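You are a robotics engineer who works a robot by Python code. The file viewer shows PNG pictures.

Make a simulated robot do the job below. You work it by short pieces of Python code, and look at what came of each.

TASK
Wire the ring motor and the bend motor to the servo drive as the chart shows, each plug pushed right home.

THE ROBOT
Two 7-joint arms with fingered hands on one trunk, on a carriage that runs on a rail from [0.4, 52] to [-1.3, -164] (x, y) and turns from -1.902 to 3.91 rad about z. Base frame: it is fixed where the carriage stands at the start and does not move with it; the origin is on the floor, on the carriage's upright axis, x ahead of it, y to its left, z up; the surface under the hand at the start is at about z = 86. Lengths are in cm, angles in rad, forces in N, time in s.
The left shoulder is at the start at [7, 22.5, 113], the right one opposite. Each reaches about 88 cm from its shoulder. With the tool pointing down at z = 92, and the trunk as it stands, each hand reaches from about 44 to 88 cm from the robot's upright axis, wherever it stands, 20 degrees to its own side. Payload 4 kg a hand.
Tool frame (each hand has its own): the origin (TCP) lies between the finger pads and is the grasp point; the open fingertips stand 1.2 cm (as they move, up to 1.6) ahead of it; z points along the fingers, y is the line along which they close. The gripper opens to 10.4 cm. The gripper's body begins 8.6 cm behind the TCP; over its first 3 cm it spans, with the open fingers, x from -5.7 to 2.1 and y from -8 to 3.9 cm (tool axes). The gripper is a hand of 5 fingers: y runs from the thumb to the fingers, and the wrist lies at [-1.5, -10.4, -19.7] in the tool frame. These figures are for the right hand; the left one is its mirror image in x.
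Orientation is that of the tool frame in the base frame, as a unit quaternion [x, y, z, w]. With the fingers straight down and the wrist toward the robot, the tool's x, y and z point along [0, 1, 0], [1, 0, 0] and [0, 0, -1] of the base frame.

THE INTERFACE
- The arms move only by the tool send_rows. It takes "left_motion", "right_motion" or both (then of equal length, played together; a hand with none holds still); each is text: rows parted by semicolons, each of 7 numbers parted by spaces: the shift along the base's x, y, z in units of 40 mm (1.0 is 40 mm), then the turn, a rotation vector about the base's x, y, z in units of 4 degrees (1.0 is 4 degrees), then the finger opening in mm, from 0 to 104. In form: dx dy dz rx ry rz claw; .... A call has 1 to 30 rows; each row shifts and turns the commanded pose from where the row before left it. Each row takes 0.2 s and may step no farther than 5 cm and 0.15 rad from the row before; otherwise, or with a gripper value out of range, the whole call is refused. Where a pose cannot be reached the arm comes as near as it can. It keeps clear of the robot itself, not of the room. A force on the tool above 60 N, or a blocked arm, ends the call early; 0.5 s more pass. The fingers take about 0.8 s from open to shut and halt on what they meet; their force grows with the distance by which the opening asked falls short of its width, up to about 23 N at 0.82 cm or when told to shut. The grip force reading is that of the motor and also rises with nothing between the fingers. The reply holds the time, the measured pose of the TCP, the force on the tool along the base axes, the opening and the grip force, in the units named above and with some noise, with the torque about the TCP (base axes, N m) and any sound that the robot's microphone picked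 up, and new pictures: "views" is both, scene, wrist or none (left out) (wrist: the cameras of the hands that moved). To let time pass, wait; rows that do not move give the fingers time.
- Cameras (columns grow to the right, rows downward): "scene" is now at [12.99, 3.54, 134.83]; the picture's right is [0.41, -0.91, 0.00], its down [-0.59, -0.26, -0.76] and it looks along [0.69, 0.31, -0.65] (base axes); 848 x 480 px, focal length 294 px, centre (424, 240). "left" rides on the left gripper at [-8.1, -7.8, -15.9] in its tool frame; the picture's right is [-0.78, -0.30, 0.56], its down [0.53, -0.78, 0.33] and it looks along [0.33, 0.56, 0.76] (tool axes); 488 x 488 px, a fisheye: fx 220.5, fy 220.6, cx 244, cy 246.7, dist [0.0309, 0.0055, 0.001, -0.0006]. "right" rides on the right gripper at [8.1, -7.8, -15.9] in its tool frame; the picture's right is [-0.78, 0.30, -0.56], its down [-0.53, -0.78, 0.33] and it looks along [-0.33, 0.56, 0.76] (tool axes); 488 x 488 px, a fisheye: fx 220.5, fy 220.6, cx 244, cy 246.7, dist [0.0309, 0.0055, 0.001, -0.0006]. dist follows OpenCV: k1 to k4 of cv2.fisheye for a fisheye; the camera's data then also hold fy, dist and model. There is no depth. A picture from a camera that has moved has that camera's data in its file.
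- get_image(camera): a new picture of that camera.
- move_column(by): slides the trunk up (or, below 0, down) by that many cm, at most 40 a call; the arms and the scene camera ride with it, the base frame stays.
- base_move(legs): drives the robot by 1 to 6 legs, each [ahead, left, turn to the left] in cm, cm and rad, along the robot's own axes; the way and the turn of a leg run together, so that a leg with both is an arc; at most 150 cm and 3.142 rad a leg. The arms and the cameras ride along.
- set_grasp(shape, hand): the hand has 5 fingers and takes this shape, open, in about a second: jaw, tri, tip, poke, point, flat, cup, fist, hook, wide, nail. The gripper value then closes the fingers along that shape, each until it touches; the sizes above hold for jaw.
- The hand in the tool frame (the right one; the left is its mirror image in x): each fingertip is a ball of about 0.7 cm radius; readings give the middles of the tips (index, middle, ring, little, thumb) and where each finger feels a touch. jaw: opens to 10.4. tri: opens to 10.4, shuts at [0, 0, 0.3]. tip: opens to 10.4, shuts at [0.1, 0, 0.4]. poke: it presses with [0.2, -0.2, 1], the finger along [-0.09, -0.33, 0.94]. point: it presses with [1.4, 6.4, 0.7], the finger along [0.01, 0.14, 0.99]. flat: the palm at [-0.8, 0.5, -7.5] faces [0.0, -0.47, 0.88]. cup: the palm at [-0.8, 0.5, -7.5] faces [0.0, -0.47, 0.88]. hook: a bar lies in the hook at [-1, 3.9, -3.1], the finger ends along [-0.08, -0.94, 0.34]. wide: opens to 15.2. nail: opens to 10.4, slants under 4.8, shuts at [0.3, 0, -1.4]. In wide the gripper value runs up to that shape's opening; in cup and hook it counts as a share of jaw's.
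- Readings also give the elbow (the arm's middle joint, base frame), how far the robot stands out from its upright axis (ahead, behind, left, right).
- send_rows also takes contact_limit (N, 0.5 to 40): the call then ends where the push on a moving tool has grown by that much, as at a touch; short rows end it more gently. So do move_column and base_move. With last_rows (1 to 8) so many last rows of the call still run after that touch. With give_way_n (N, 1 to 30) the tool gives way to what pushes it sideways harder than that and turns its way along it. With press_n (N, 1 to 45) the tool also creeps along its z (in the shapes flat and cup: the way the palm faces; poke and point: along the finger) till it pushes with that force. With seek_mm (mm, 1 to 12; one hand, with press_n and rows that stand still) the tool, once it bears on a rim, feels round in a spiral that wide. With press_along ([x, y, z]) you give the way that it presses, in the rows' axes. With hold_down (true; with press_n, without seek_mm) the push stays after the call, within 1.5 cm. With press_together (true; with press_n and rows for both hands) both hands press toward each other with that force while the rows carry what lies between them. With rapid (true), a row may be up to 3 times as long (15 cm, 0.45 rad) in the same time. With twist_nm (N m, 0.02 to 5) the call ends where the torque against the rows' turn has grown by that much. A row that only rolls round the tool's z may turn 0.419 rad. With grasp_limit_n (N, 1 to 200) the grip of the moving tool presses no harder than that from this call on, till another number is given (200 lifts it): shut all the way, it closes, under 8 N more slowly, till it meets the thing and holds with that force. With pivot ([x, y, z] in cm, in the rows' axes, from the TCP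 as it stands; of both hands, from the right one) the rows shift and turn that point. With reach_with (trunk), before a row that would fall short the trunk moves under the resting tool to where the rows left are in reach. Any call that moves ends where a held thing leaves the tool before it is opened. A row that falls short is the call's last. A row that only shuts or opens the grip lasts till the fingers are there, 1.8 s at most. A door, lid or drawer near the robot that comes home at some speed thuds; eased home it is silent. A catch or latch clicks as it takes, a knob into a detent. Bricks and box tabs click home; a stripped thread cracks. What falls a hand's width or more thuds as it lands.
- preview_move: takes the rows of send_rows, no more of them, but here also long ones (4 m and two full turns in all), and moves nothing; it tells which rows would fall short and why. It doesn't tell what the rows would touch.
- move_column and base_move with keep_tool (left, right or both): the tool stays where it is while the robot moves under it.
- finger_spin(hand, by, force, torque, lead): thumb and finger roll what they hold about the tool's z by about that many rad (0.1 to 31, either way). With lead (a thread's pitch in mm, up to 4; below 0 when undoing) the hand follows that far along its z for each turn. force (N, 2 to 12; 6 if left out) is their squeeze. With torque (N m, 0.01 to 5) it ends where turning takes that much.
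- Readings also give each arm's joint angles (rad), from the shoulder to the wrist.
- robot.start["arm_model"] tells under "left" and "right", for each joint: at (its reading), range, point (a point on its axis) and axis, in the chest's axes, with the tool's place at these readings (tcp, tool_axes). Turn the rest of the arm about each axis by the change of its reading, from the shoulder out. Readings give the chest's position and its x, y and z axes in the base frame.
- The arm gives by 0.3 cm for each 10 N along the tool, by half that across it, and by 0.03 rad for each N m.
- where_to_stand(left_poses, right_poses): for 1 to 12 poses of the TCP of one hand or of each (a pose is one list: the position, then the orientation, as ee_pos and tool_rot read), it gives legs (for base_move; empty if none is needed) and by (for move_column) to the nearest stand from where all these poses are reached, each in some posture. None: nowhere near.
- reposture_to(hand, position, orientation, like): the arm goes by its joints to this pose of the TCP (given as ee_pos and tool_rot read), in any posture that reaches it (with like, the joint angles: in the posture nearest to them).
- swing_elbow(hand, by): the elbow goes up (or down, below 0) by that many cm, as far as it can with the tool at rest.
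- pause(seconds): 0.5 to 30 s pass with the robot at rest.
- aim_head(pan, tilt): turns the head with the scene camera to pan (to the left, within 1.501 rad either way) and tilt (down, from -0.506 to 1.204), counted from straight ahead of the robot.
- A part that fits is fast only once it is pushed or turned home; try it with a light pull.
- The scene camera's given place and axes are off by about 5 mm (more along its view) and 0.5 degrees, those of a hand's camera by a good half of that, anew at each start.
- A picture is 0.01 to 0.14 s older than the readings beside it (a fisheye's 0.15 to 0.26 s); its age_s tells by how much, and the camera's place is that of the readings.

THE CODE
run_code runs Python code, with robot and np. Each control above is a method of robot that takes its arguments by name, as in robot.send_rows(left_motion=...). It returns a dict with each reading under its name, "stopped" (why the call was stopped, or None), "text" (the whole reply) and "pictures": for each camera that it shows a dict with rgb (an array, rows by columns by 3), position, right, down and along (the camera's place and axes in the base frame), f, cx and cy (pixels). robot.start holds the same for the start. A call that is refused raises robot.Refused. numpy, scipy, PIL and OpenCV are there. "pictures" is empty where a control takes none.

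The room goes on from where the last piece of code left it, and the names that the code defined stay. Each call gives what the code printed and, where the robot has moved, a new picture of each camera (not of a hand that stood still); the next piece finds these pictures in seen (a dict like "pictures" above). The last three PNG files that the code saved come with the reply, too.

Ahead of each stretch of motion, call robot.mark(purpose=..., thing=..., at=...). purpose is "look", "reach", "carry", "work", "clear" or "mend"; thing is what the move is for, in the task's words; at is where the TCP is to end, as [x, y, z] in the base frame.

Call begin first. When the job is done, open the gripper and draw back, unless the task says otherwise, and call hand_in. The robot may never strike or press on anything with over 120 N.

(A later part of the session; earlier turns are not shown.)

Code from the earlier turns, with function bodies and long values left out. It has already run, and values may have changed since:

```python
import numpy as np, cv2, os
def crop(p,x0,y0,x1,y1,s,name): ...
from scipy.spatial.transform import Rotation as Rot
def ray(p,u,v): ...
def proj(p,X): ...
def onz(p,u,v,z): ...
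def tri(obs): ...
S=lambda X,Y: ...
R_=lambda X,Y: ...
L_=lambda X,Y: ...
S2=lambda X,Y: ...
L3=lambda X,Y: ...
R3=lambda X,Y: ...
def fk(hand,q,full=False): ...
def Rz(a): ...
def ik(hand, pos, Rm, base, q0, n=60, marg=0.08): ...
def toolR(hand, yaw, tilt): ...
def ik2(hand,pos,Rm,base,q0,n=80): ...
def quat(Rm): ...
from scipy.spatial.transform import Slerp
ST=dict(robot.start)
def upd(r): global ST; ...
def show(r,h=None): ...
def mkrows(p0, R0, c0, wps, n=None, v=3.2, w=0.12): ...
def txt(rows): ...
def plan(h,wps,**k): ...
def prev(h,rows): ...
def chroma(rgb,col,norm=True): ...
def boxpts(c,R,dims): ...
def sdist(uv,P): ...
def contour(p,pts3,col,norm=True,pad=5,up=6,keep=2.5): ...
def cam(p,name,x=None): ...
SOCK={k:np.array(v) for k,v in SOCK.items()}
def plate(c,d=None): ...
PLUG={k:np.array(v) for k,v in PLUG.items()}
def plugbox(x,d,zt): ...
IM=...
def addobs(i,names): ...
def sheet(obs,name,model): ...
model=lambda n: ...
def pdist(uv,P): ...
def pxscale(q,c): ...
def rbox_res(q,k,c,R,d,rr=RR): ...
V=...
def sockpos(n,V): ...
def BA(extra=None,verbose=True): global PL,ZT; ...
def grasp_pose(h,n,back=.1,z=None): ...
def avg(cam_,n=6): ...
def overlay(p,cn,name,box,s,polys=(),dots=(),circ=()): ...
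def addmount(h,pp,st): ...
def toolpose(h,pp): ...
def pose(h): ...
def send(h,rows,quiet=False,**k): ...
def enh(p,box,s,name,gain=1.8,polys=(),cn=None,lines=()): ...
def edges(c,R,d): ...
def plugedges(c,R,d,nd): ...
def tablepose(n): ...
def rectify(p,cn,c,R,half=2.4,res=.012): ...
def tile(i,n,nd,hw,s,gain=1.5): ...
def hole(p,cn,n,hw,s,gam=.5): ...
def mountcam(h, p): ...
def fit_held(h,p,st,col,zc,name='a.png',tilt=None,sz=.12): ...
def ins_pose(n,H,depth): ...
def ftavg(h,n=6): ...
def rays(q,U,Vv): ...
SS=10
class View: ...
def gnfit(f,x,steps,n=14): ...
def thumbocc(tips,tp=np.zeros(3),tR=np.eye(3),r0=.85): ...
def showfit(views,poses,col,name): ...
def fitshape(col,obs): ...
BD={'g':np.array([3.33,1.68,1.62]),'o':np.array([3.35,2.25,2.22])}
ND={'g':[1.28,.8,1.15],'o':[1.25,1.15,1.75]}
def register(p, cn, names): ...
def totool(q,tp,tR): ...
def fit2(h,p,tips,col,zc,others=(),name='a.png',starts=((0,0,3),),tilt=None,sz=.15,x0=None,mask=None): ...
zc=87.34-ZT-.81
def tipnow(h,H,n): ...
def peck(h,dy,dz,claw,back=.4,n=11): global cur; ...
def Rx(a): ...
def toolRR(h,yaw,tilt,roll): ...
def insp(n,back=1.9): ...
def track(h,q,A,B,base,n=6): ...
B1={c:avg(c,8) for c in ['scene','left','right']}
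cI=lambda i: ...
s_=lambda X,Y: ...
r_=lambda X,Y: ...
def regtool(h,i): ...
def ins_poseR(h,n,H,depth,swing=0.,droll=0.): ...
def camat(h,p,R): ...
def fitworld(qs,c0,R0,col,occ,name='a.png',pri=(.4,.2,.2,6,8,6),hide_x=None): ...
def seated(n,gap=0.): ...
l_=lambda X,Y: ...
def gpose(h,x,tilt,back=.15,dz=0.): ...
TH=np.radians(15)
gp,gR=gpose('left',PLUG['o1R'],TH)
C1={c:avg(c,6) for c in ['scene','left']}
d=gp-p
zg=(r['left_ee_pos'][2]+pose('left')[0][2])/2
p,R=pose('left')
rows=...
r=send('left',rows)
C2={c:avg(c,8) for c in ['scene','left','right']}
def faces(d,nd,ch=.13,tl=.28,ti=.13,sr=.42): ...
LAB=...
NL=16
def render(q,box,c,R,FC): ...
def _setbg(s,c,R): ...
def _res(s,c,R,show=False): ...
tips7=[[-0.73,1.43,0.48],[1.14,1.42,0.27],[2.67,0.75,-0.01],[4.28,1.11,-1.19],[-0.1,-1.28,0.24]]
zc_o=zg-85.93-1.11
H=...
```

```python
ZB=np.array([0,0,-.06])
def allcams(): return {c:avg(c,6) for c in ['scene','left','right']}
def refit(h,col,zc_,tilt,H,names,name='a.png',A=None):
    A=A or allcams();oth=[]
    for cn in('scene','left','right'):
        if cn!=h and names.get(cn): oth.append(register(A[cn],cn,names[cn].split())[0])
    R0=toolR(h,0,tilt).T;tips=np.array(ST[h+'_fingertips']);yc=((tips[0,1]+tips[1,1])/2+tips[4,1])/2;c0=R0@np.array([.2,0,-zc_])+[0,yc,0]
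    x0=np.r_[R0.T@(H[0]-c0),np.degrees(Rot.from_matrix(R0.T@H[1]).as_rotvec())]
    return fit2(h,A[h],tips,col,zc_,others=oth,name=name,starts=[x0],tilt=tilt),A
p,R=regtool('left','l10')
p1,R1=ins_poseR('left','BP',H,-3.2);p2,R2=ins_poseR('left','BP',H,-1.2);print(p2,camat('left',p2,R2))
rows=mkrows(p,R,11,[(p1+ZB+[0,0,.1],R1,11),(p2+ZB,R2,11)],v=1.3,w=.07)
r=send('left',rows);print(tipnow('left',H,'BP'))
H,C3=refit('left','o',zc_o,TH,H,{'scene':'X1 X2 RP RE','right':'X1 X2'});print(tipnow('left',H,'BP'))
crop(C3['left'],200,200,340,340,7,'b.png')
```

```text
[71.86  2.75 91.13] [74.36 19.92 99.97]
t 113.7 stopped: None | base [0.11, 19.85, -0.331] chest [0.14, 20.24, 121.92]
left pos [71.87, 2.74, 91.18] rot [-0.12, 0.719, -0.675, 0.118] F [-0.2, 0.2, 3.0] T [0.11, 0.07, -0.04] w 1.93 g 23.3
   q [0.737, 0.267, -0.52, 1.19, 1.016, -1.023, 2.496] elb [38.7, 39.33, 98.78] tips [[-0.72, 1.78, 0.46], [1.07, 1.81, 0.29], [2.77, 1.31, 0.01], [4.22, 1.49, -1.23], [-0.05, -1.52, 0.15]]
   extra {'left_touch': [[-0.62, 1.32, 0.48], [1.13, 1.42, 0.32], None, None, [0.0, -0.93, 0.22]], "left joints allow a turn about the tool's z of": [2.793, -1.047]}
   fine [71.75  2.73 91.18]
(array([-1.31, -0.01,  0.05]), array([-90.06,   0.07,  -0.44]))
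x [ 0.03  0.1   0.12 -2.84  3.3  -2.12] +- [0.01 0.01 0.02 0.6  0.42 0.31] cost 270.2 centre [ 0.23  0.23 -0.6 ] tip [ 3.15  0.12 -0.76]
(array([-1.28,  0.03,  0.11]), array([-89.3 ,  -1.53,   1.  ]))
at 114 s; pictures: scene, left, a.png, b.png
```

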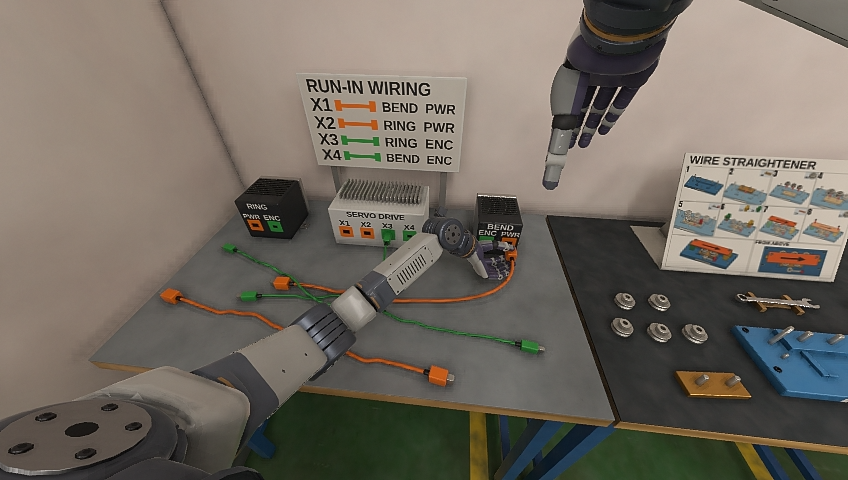

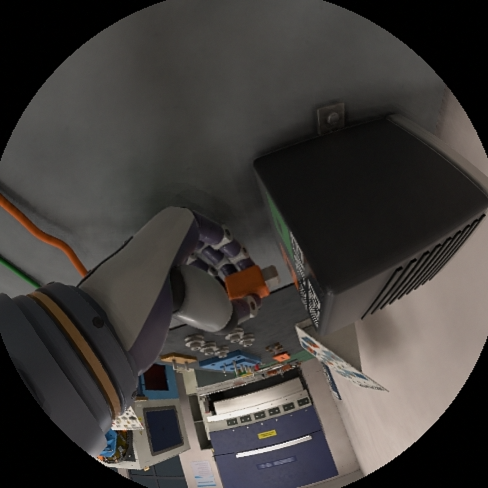

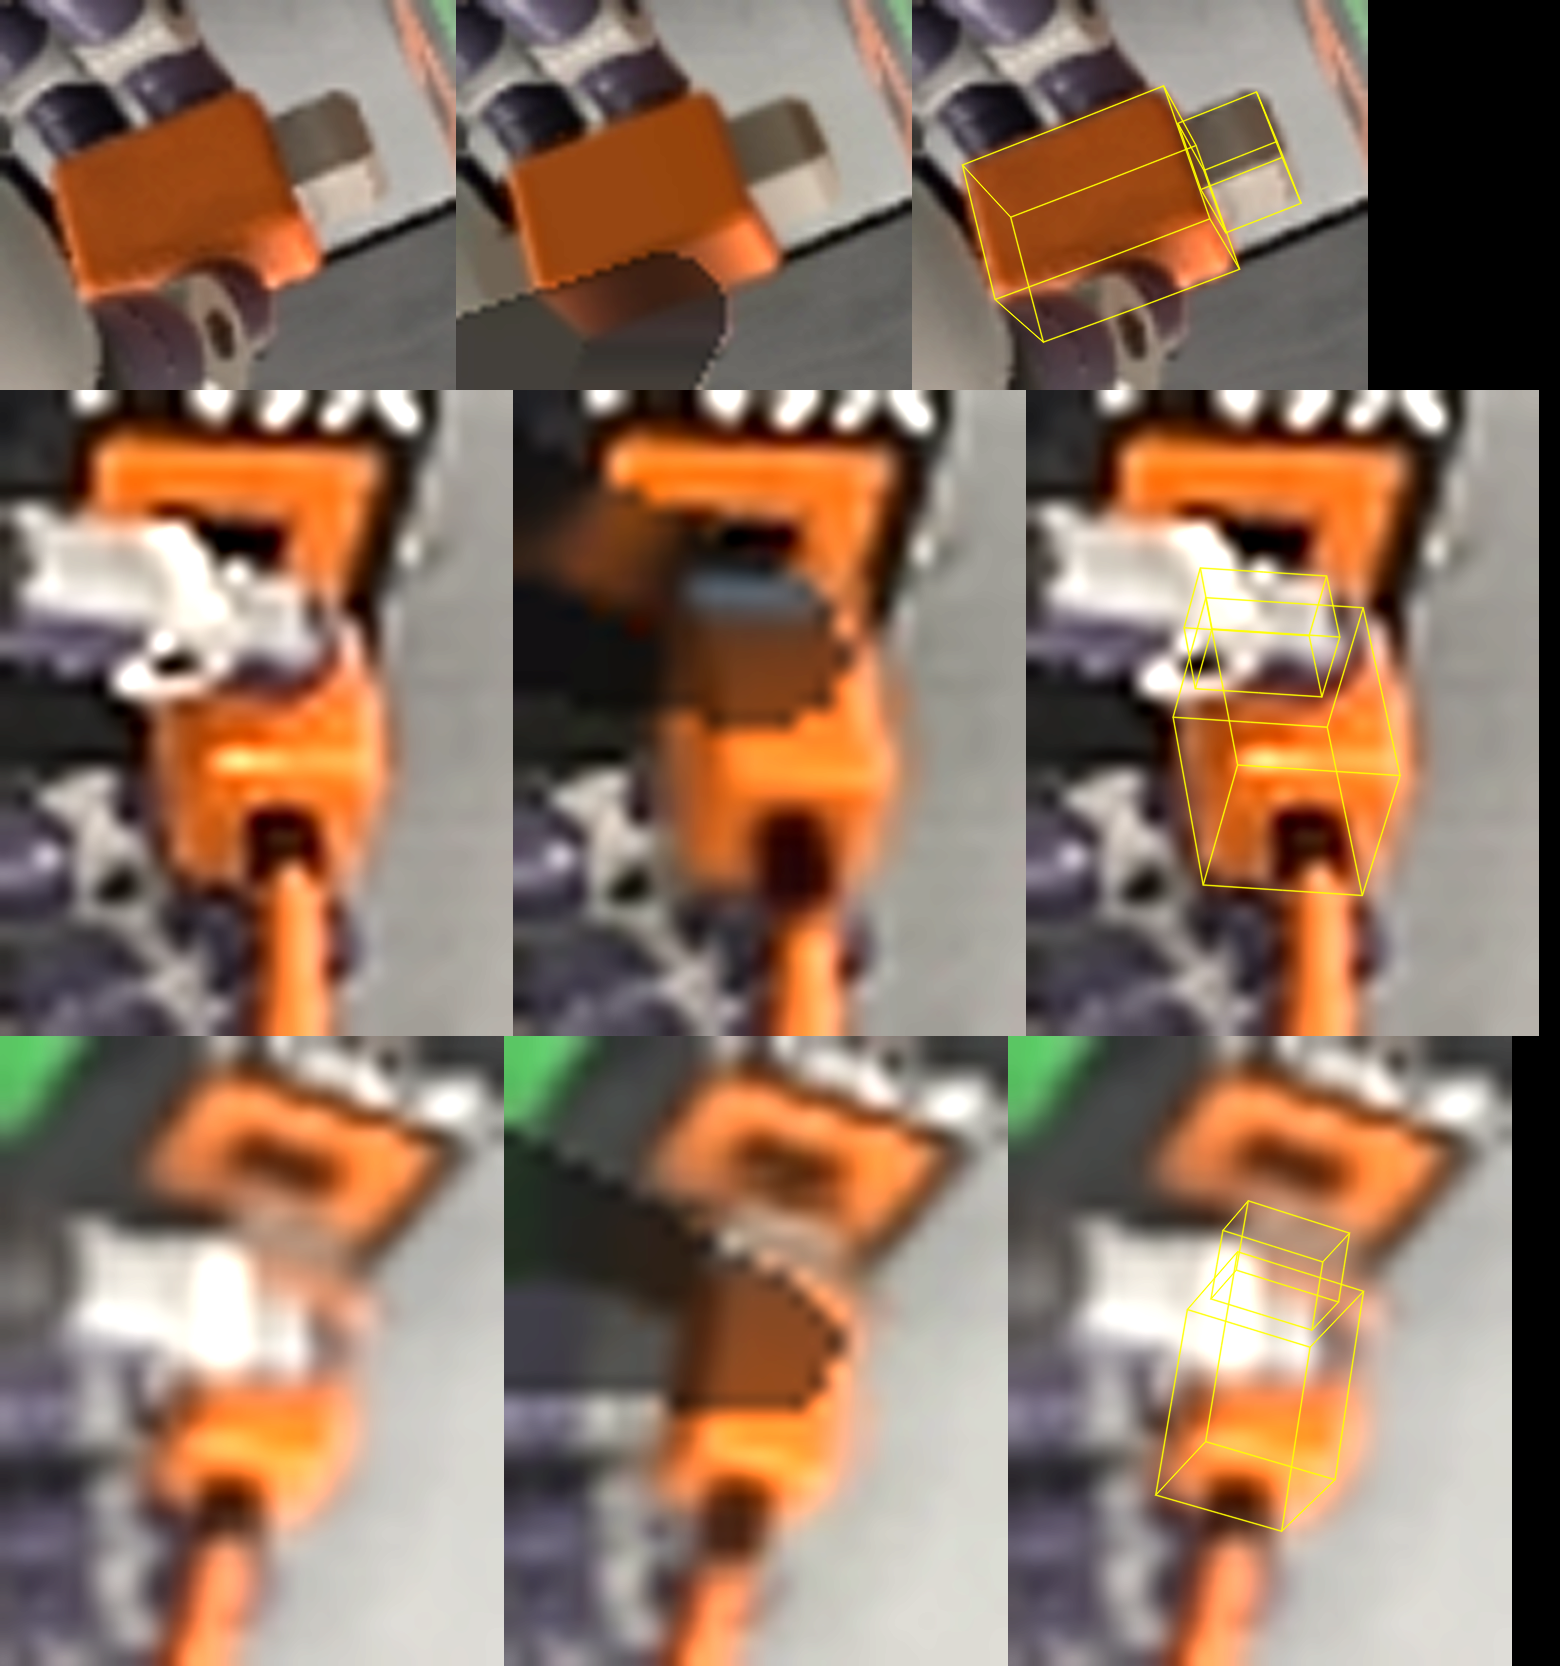

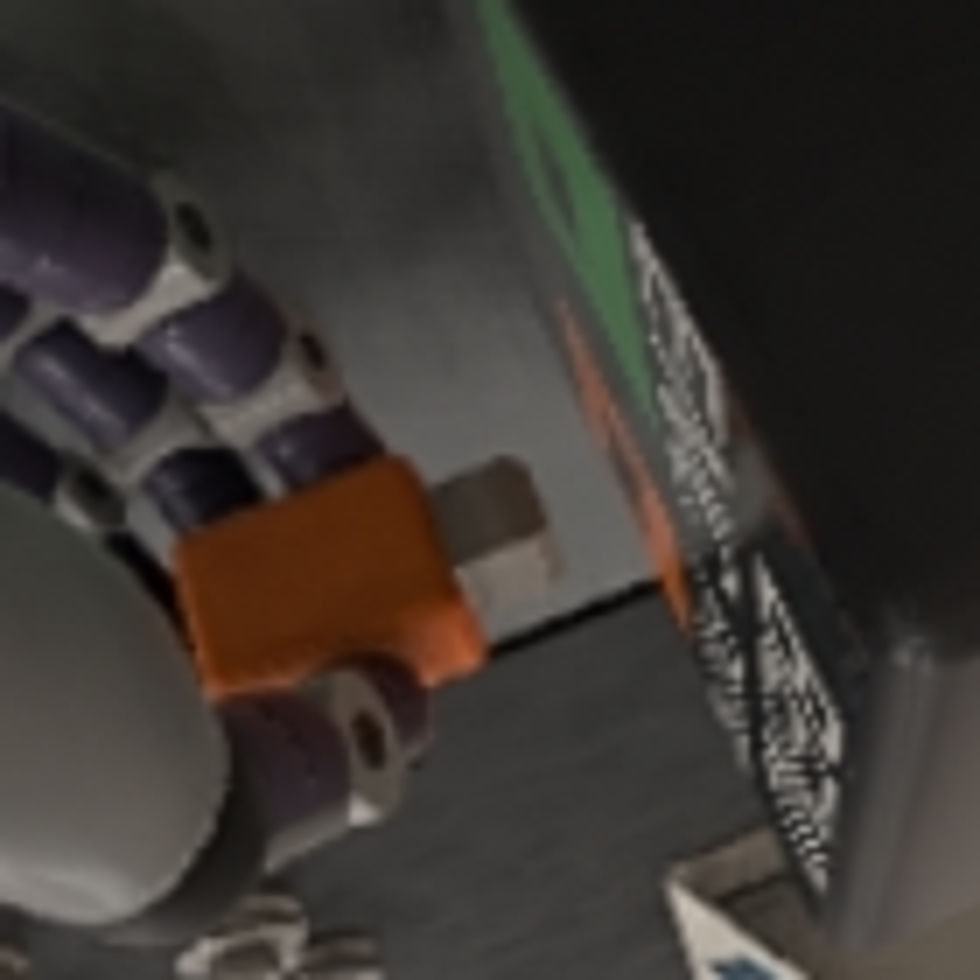

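```python
def mixH(A,B,w=.5):
    R=Slerp([0,1],Rot.from_matrix([A[1],B[1]]))(w).as_matrix();return (A[0]*(1-w)+B[0]*w,R,A[2]*(1-w)+B[2]*w)
R0=toolR('left',0,TH).T;Ha=(R0@np.array([.2,.23,-.56]),R0@Rot.from_rotvec(np.radians([-3.52,4.8,-.55])).as_matrix(),R0@np.array([3.12,.19,-.8]))
H=mixH(H,Ha)
def pose2(h):
    p,R=pose(h);return (p+np.array(ST[h+'_ee_pos']))/2,R
p,R=pose2('left');dr=np.radians(-3.5)
p2,R2=ins_poseR('left','BP',H,-.45,droll=dr)
robot.mark(purpose='work',thing='orange plug into BEND PWR',at=ins_poseR('left','BP',H,1.2,droll=dr)[0].tolist())
r=send('left',mkrows(p,R,11,[(p2+ZB,R2,11)],n=4));print(tipnow('left',H,'BP'))
r=send('left',[[.15/4,-.0015/4,0,0,0,0,11]]*7,contact_limit=5);print(tipnow('left',H,'BP'))
```

```text
t 115.1 stopped: None | base [0.12, 19.85, -0.331] chest [0.19, 20.23, 121.91]
left pos [72.52, 2.77, 91.17] rot [-0.114, 0.738, -0.656, 0.112] F [-0.1, 0.6, -1.3] T [0.02, -0.03, -0.06] w 1.93 g 22.9
   q [0.785, 0.262, -0.539, 1.138, 1.007, -1.07, 2.485] elb [39.96, 39.02, 99.57] tips [[-0.51, 1.74, 0.44], [1.07, 1.81, 0.29], [2.77, 1.31, 0.01], [4.22, 1.49, -1.23], [-0.05, -1.52, 0.15]]
   extra {'left_touch': [[-0.57, 1.28, 0.33], [1.12, 1.24, 0.37], None, None, [0.01, -1.14, 0.22]], "left joints allow a turn about the tool's z of": [2.793, -1.047]}
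   fine [72.57  2.76 91.03]
(array([-0.48,  0.  , -0.13]), array([-86.51,  -0.16,  -0.72]))
t 117.2 stopped: stopped in row 7 (left hand): the force on the tool changed by as much as was asked; the commanded pose now lies on the row's line, as far along as the tool got | base [0.12, 19.85, -0.331] chest [0.14, 20.26, 121.91]
left pos [73.24, 2.85, 91.2] rot [-0.114, 0.738, -0.656, 0.112] F [-0.6, 0.9, 0.3] T [-0.03, -0.08, -0.05] w 1.93 g 22.7
   q [0.803, 0.253, -0.532, 1.1, 1.016, -1.066, 2.461] elb [40.01, 38.52, 99.82] tips [[-0.47, 1.61, 0.39], [1.2, 1.83, 0.25], [2.77, 1.31, 0.01], [4.22, 1.49, -1.23], [0.08, -1.56, 0.18]]
   extra {'left_touch': [[-0.48, 1.37, 0.43], [1.17, 1.38, 0.28], None, None, [0.08, -1.08, 0.15]], "left joints allow a turn about the tool's z of": [2.618, -0.873], 'stopped in row 7 (left hand)': "the force on the tool changed by as much as was asked; the commanded pose now lies on the row's line, as far along as the tool got"}
   fine [73.25  2.88 91.04]
(array([ 0.2 ,  0.12, -0.11]), array([-86.57,  -0.15,  -0.74]))
at 117 s; pictures: scene, left
```

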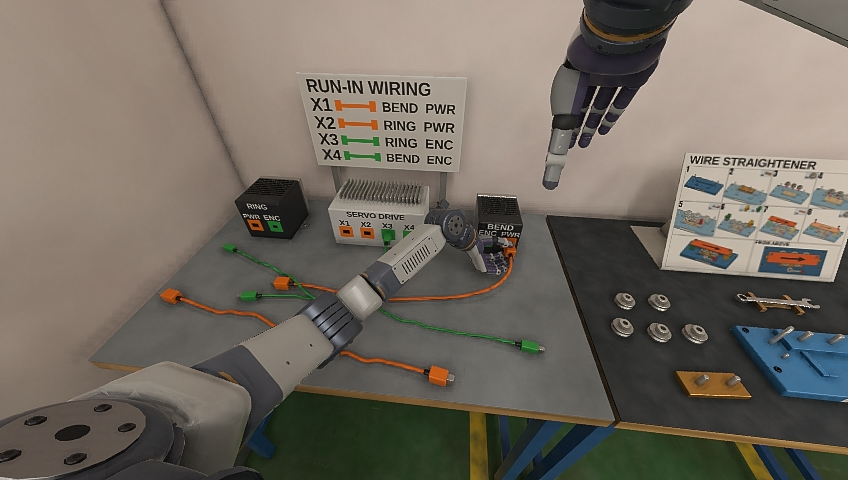

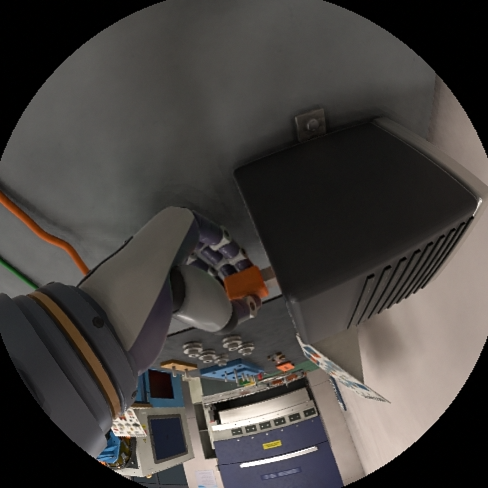

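```python
r=send('left',[[0,0,0,0,0,0,11]]*6,press_n=14,press_along=[1,-0.01,0]);print(tipnow('left',H,'BP'))
enh(avg('left'),(210,240,310,320),10,'a.png',1.8)
```

```text
t 118.6 stopped: None | base [0.11, 19.85, -0.331] chest [-0.09, 20.25, 121.96]
left pos [73.35, 2.88, 91.11] rot [-0.113, 0.738, -0.656, 0.109] F [-13.8, 4.4, 1.4] T [-0.1, 0.0, -0.06] w 1.9 g 22.3
   q [0.815, 0.244, -0.529, 1.066, 1.03, -1.066, 2.435] elb [40.2, 38.31, 100.24] tips [[-0.66, 1.64, 0.43], [1.12, 1.79, 0.38], [2.8, 1.19, -0.01], [4.22, 1.49, -1.23], [0.14, -1.53, 0.25]]
   extra {'left_mean force': [-9.31, 3.33, -0.31], 'left_touch': [[-0.68, 1.29, 0.42], [1.22, 1.39, 0.25], [2.65, 0.85, -0.19], None, [0.17, -1.04, 0.2]], 'right_mean force': [0.04, -0.1, 0.16], "left joints allow a turn about the tool's z of": [2.618, -0.698]}
   fine [73.44  2.82 91.09]
(array([ 0.38,  0.04, -0.07]), array([-86.6 ,  -0.03,  -1.15]))
at 119 s; pictures: scene, a.png
```

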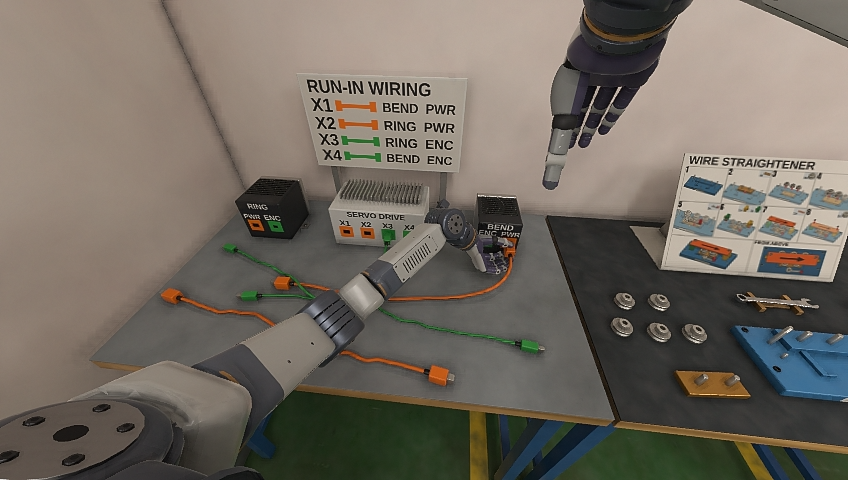

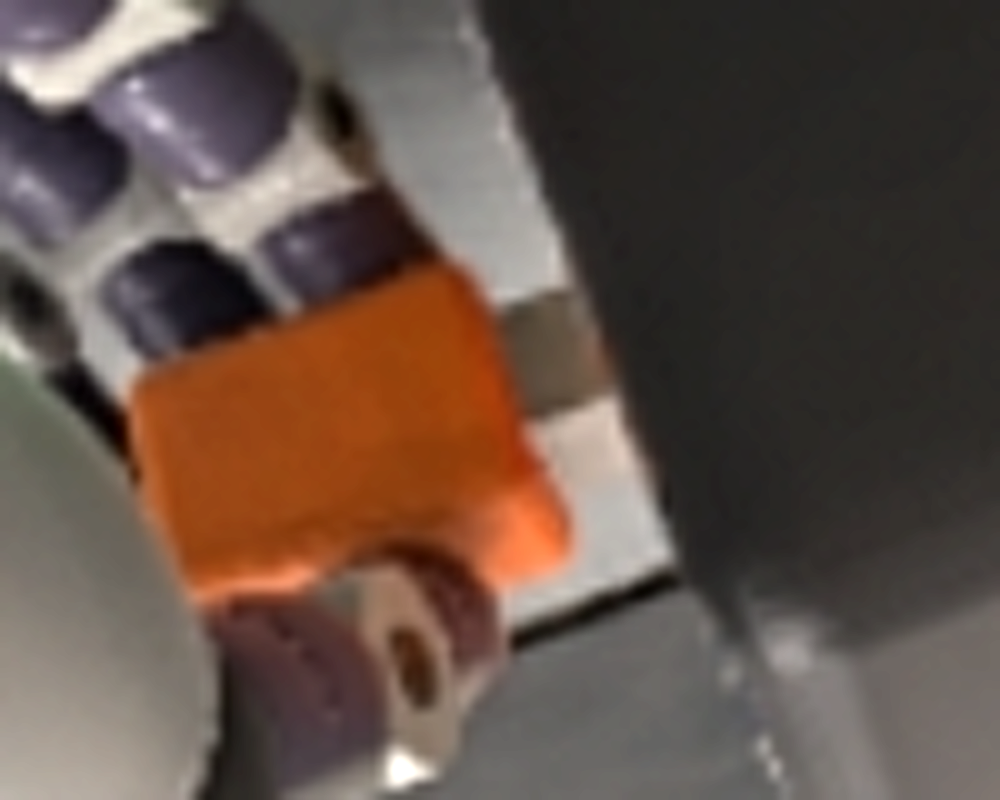

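```python
def beyond(h,p,n,m=.12):
    q=cam(p,h);tp,tR=toolpose(h,p)
    def f(X,Y):
        D=rays(q,X,Y);t=np.linalg.norm(tp-q['position']);return (q['position'][0]+D[...,0]*t)>SOCK[n][0]-m
    return f
A=allcams();oth=[register(A['scene'],'scene','X1 X2 RP RE'.split())[0],register(A['right'],'right','X1 X2'.split())[0]]
for o in([],oth):
    Hx=fit2('left',A['left'],ST['left_fingertips'],'o',zc_o,others=o,name='a.png',starts=[(-.2,.05,.15,-4,4,-4)],tilt=TH,mask=beyond('left',A['left'],'BP',.2));print(tipnow('left',Hx,'BP'))
```

```text
x [-0.22  0.13  0.12 -2.6   5.99 -2.22] +- [0.01 0.03 0.06 0.76 0.66 0.48] cost 160.5 centre [-0.02  0.22 -0.6 ] tip [ 2.89  0.1  -0.9 ]
(array([ 0.15, -0.09, -0.03]), array([-86.  ,  -0.72,  -3.17]))
x [-0.22  0.15  0.08 -2.2   5.67 -2.35] +- [0.01 0.02 0.02 0.67 0.52 0.42] cost 240.6 centre [-0.02  0.24 -0.63] tip [ 2.89  0.11 -0.92]
(array([ 0.14, -0.11, -0.04]), array([-85.6 ,  -0.85,  -2.86]))
at 119 s; pictures: a.png
```

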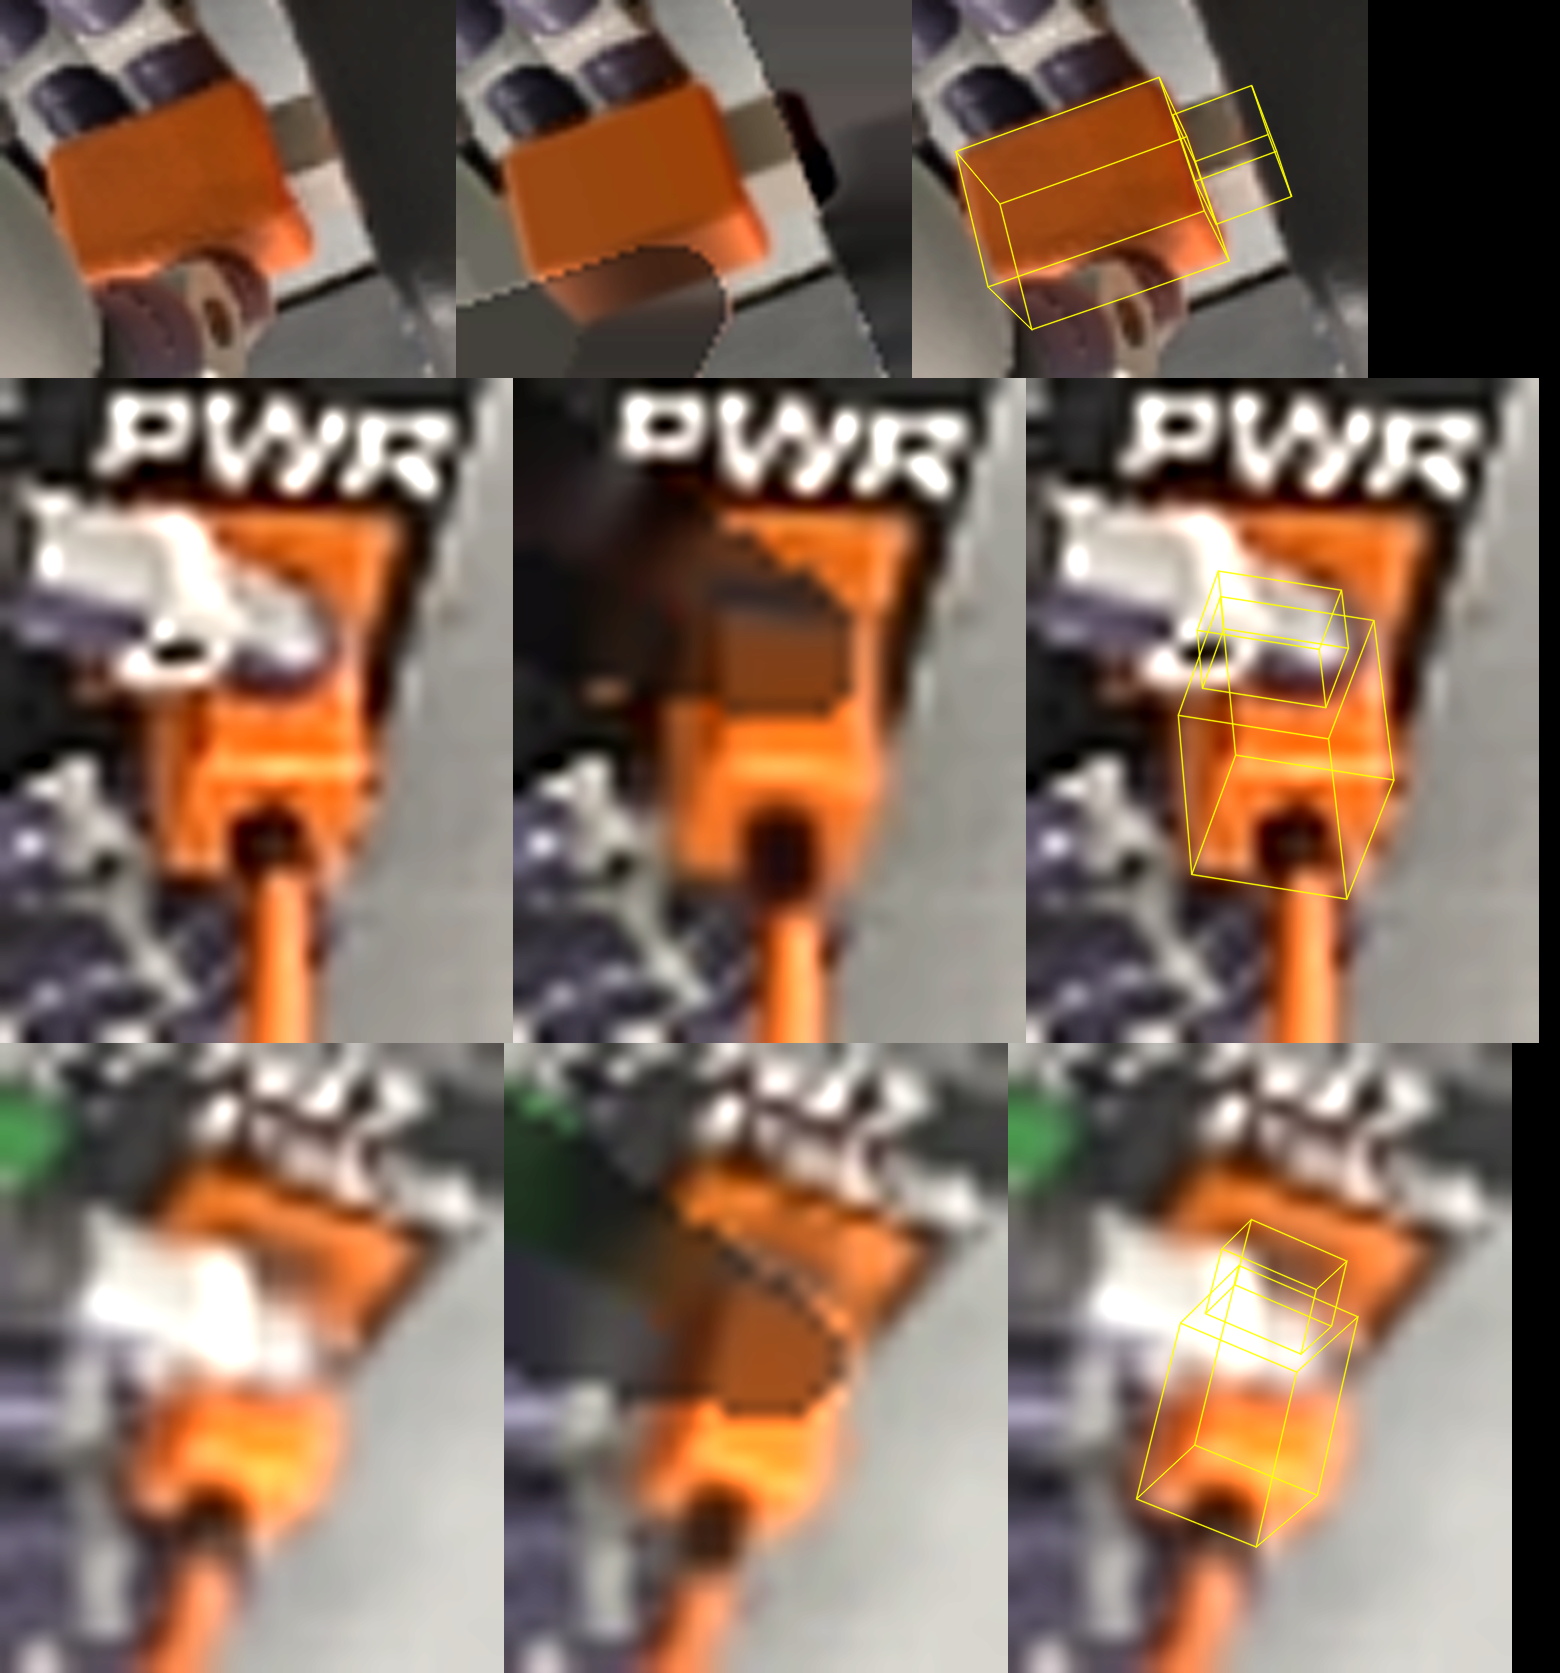

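```python
p,R=pose('left');piv=(R@Hx[2]).tolist()
rv=np.array([-3.5,0,2.])/4/4
r=send('left',[[0,.16/4/4,0,*rv,11]]*4+[[0,0,0,0,0,0,11]]*2,press_n=7,press_along=[1,-0.01,0],pivot=piv);print(tipnow('left',H,'BP'))
r=send('left',[[0,0,0,0,0,0,11]]*6,press_n=14,press_along=[1,-0.01,0]);print(tipnow('left',H,'BP'))
```

```text
t 120.4 stopped: None | base [0.11, 19.85, -0.331] chest [0.11, 20.24, 121.87]
left pos [73.62, 2.77, 91.18] rot [-0.13, 0.716, -0.676, 0.121] F [-5.2, 0.6, 1.2] T [0.02, -0.02, -0.05] w 1.87 g 22.1
   q [0.775, 0.244, -0.503, 1.098, 1.03, -1.012, 2.457] elb [39.39, 38.09, 99.48] tips [[-0.52, 1.61, 0.41], [1.08, 1.67, 0.42], [2.8, 1.19, -0.01], [4.22, 1.49, -1.23], [-0.14, -1.49, 0.23]]
   extra {'left_mean force': [-4.4, 1.57, 1.18], 'left_touch': [[-0.46, 1.26, 0.43], [1.13, 1.27, 0.33], None, None, [0.04, -1.13, 0.35]], 'right_mean force': [0.17, -0.01, -0.08], "left joints allow a turn about the tool's z of": [2.618, -0.873]}
   fine [73.68  2.75 91.17]
(array([0.64, 0.1 , 0.05]), array([-90.12,  -0.26,   1.42]))
t 121.9 stopped: None | base [0.11, 19.85, -0.331] chest [-0.08, 20.32, 121.9]
left pos [73.95, 2.79, 91.15] rot [-0.128, 0.716, -0.676, 0.119] F [-12.8, 1.9, 0.4] T [0.04, 0.04, -0.04] w 1.83 g 21.3
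   q [0.789, 0.237, -0.501, 1.066, 1.038, -1.014, 2.438] elb [39.76, 37.88, 99.7] tips [[-0.52, 1.61, 0.41], [1.16, 1.77, 0.43], [2.66, 1.06, -0.1], [4.22, 1.49, -1.23], [0.12, -1.58, 0.21]]
   extra {'left_mean force': [-9.19, 2.09, 1.32], 'left_touch': [[-0.46, 1.28, 0.39], [1.13, 1.34, 0.42], [2.77, 0.61, -0.1], None, [0.13, -1.03, 0.23]], 'right_mean force': [-0.1, -0.35, 0.0], "left joints allow a turn about the tool's z of": [2.443, -0.873]}
   fine [73.91  2.78 91.1 ]
(array([ 0.87,  0.11, -0.03]), array([-90.01,  -0.06,   1.14]))
at 122 s; pictures: scene, left
```

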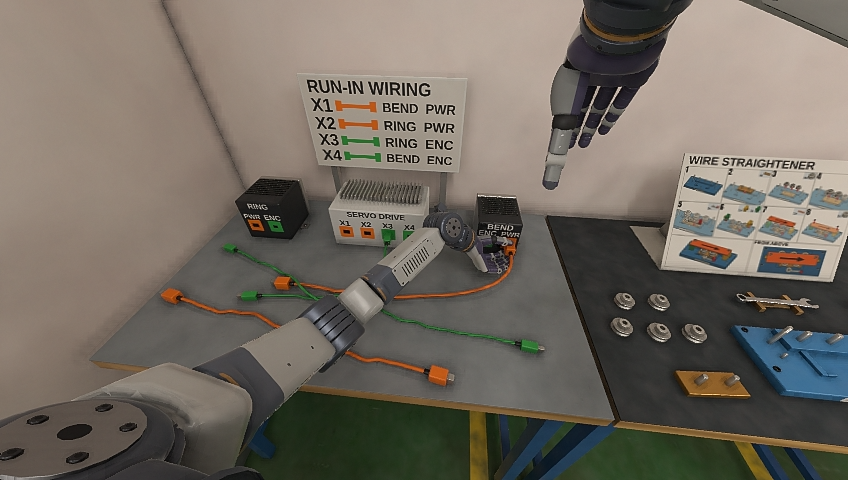

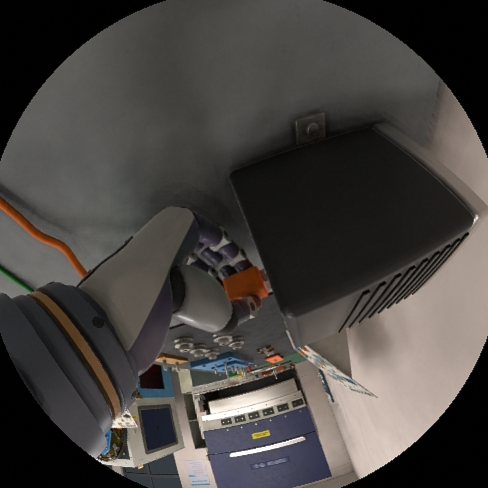

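```python
r=send('left',[[0,.04/4,0,0,0,0,9]]*2+[[0,0,0,0,0,0,9]]*6,press_n=22,press_along=[1,-0.01,0]);print(tipnow('left',H,'BP'))
enh(avg('left'),(210,240,310,320),10,'a.png',1.8)
```

```text
t 124.0 stopped: None | base [0.11, 19.85, -0.331] chest [-0.2, 20.43, 121.88]
left pos [74.54, 2.88, 91.28] rot [-0.13, 0.717, -0.675, 0.115] F [-20.8, 4.6, 2.6] T [0.1, 0.23, -0.13] w 1.81 g 22.9
   q [0.815, 0.225, -0.494, 1.011, 1.058, -1.018, 2.402] elb [40.49, 37.46, 100.18] tips [[-0.51, 1.73, 0.37], [1.16, 1.77, 0.43], [2.72, 1.29, -0.02], [4.22, 1.49, -1.23], [0.36, -1.53, 0.23]]
   extra {'left_mean force': [-17.11, 3.43, 2.16], 'left_touch': [[-0.54, 1.27, 0.39], [1.15, 1.42, 0.48], [2.35, 0.92, 0.34], None, [0.28, -0.96, 0.23]], 'right_mean force': [0.34, -0.09, -0.03], "left joints allow a turn about the tool's z of": [2.443, -0.698], 'heard': 'snap'}
   fine [74.59  2.85 91.15]
(array([ 1.55,  0.18, -0.  ]), array([-89.88,   0.3 ,   1.01]))
at 124 s; pictures: scene, left, a.png
```

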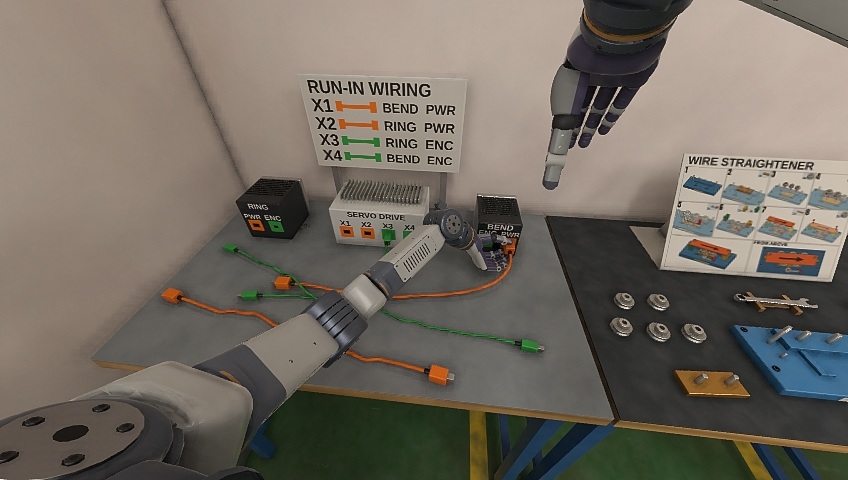

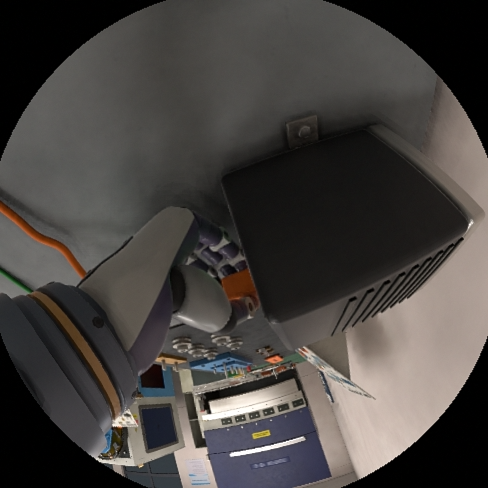

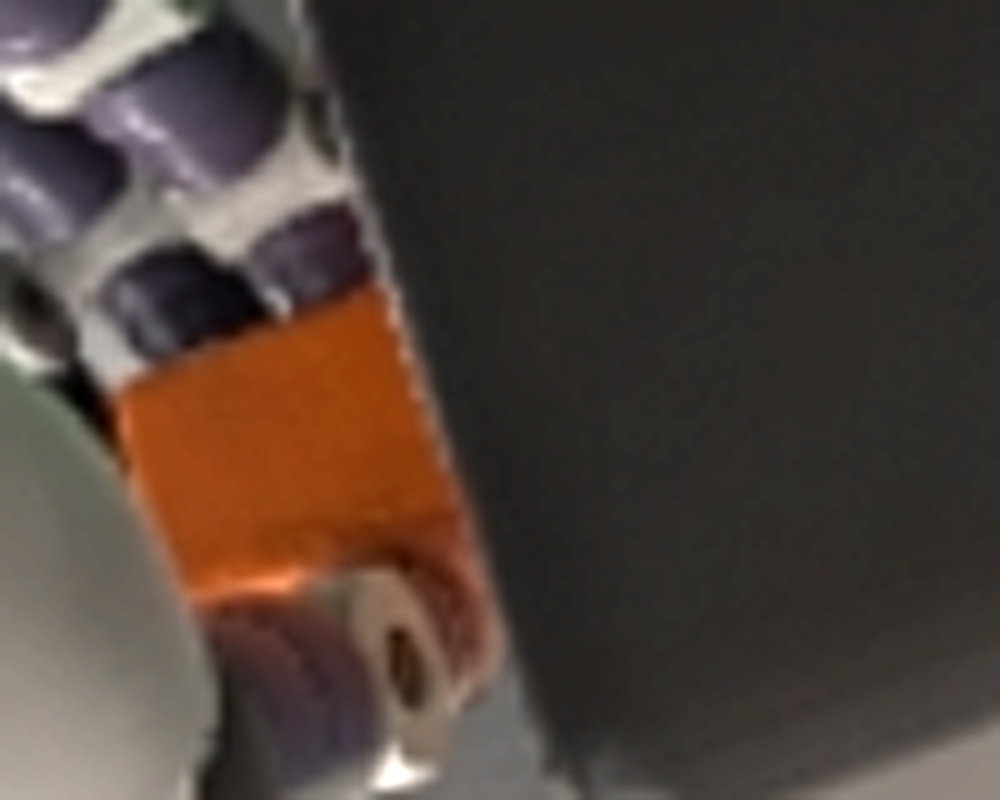

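```python
def pulltest(h,H,n,claw,relief=.6,d=(-1,.01,0)):
    send(h,[[-relief/8,0,0,0,0,0,claw]]*2,quiet=True)
    r=send(h,[[0,0,0,0,0,0,claw]]*5,press_n=5,press_along=list(d),quiet=True)
    t=tipnow(h,H,n)[0];print('pull F',r[h+'_ft_force'],'tip',t,r['stopped'],r.get('heard'));return r[h+'_ft_force'][0]>3 and t[0]>.85
ok=pulltest('left',H,'BP',9,.7);print(ok)
def release_rows(h,c0,c1,wps):
    p,R=pose(h);sg=1 if h=='left' else -1
    Ra=Rx(sg*np.radians(5))@R;pa=p+[.15,0,.12]
    first=np.array([[.15/4,0,0,0,0,0,c0],[0,0,.06/4,sg*2.5/4,0,0,c1],[0,0,.06/4,sg*2.5/4,0,0,c1]])
    return np.vstack([first,mkrows(pa,Ra,c1,[(pa+[-.5,sg*2.8,.5],Rx(sg*np.radians(5))@Ra,c1)]+wps,v=2.6,w=.135)])
if ok:
    TG=np.radians(12);gp,gR=gpose('left',PLUG['g2R'],TG,dz=-.08);print(gp)
    robot.mark(purpose='clear',thing='orange plug in BEND PWR',at=[68,7,96])
    rows=release_rows('left',22,30,[([70,7,95],toolRR('left',-.1,TH,np.radians(55)),32),([60,5,97],toolRR('left',-.7,TH,np.radians(20)),36),(gp+[.3,.6,5],gR,36),(gp+[0,0,1.1],gR,36)])
    prev('left',rows);print(rows.round(2))
```

```text
pull F [5.1, 0.4, 1.5] tip [1.28 0.29 0.  ] None None
True
[48.22  0.71 87.41]
26 rows: every row is in reach
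left fingertips at the last pose, as now bent (base frame): [[49.6, -0.3, 88.2], [49.9, 1.3, 87.9], [49.6, 3.0, 87.9], [50.2, 4.7, 88.8], [46.5, 0.9, 88.3]]
[[ 0.04  0.    0.    0.    0.    0.   22.  ]
 [ 0.    0.    0.02  0.62  0.    0.   30.  ]
 [ 0.    0.    0.02  0.62  0.    0.   30.  ]
 [-0.03  0.3   0.03  0.43  0.    0.   30.  ]
 [-0.1   0.41  0.1   0.87 -0.   -0.02 30.02]
 [-0.22  0.16  0.22  1.63  0.01 -0.85 30.61]
 [-0.31  0.1   0.29  1.63  0.01 -0.85 31.21]
 [-0.35  0.05  0.25  1.63  0.01 -0.85 31.81]
 [-0.34 -0.01  0.13  1.36 -0.36 -1.12 32.41]
 [-0.36 -0.04  0.11  1.23 -0.52 -1.25 33.01]
 [-0.38 -0.07  0.1   1.23 -0.52 -1.25 33.62]
 [-0.39 -0.09  0.08  1.23 -0.52 -1.25 34.22]
 [-0.39 -0.1   0.06  1.23 -0.52 -1.25 34.82]
 [-0.38 -0.1   0.04  1.23 -0.52 -1.25 35.42]
 [-0.37 -0.09  0.01  1.19 -0.52 -1.28 36.  ]
 [-0.38 -0.09 -0.02  0.29 -0.54 -1.73 36.  ]
 [-0.41 -0.1  -0.05  0.29 -0.54 -1.73 36.  ]
 [-0.42 -0.11 -0.08  0.29 -0.54 -1.73 36.  ]
 [-0.41 -0.11 -0.11  0.29 -0.54 -1.73 36.  ]
 [-0.38 -0.11 -0.14  0.29 -0.54 -1.73 36.  ]
 [-0.34 -0.11 -0.17  0.29 -0.54 -1.73 36.  ]
 [-0.27 -0.11 -0.2   0.29 -0.54 -1.73 36.  ]
 [-0.18 -0.11 -0.23  0.29 -0.54 -1.73 36.  ]
 [-0.09 -0.1  -0.31  0.17 -0.32 -1.03 36.  ]
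 [-0.04 -0.07 -0.53  0.    0.    0.   36.  ]
 [-0.01 -0.04 -0.29  0.    0.    0.   36.  ]]
at 126 s; pictures: scene, right, left
```

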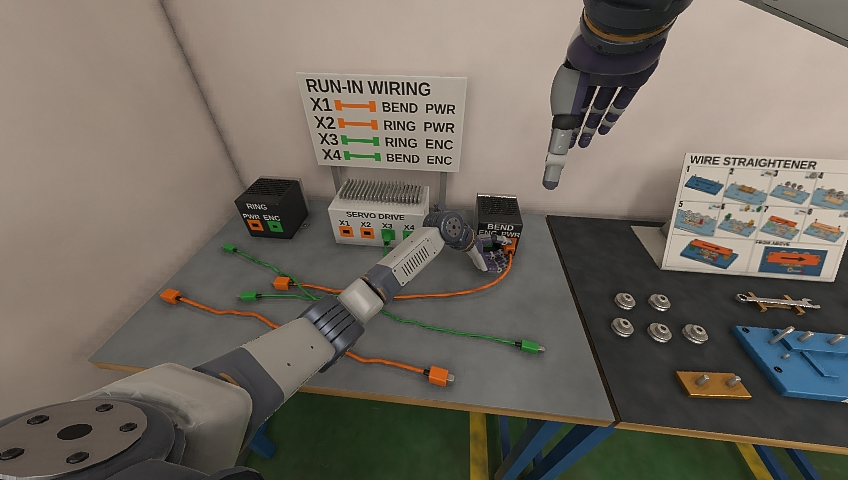

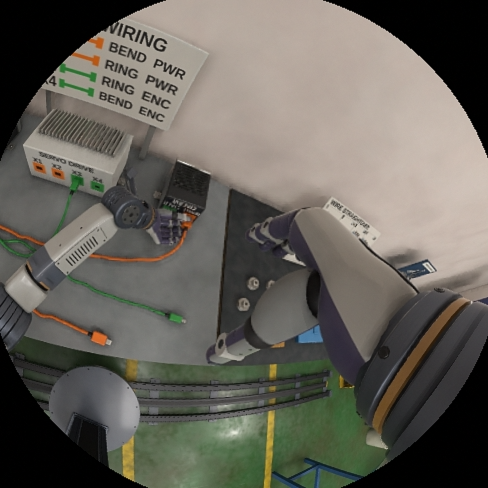

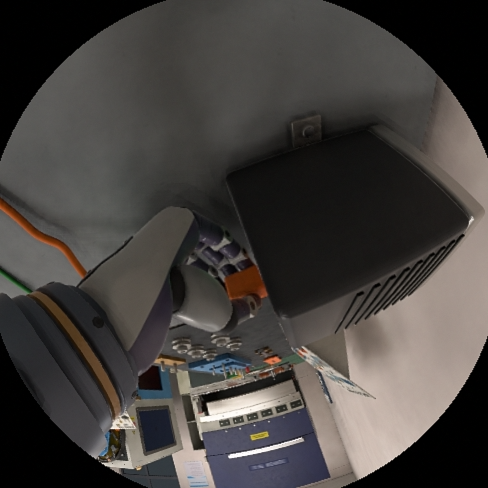

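```python
r=send('left',rows[:5],quiet=True);print(r['stopped'],r['left_ft_force'])
robot.mark(purpose='reach',thing='right plug of the front green lead',at=gp.tolist())
r=send('left',rows[5:])
D1=allcams()
crop(D1['left'],170,190,330,350,6,'a.png');crop(D1['left'],130,80,290,240,6,'c.png');crop(D1['scene'],140,200,360,340,7,'b.png')
```

```text
None [-0.3, 0.4, 0.0]
t 132.3 stopped: None | base [0.11, 19.85, -0.331] chest [0.06, 20.28, 121.76]
left pos [47.89, 0.73, 88.46] rot [0.76, 0.642, -0.079, 0.065] F [0.1, 0.2, -0.2] T [-0.01, -0.01, -0.02] w 3.23 g 0.0
   q [1.091, 0.349, -1.491, 1.869, 0.456, -1.491, 1.728] elb [44.32, 39.31, 107.12] tips [[-0.56, 2.46, 0.51], [1.11, 2.42, 0.33], [2.69, 2.48, -0.03], [4.28, 2.75, -1.16], [0.09, -2.58, 0.28]]
   extra {"left joints allow a turn about the tool's z of": [1.222, -1.571]}
   fine [47.84  0.54 88.47]
at 132 s; pictures: scene, left, a.png, c.png, b.png
```

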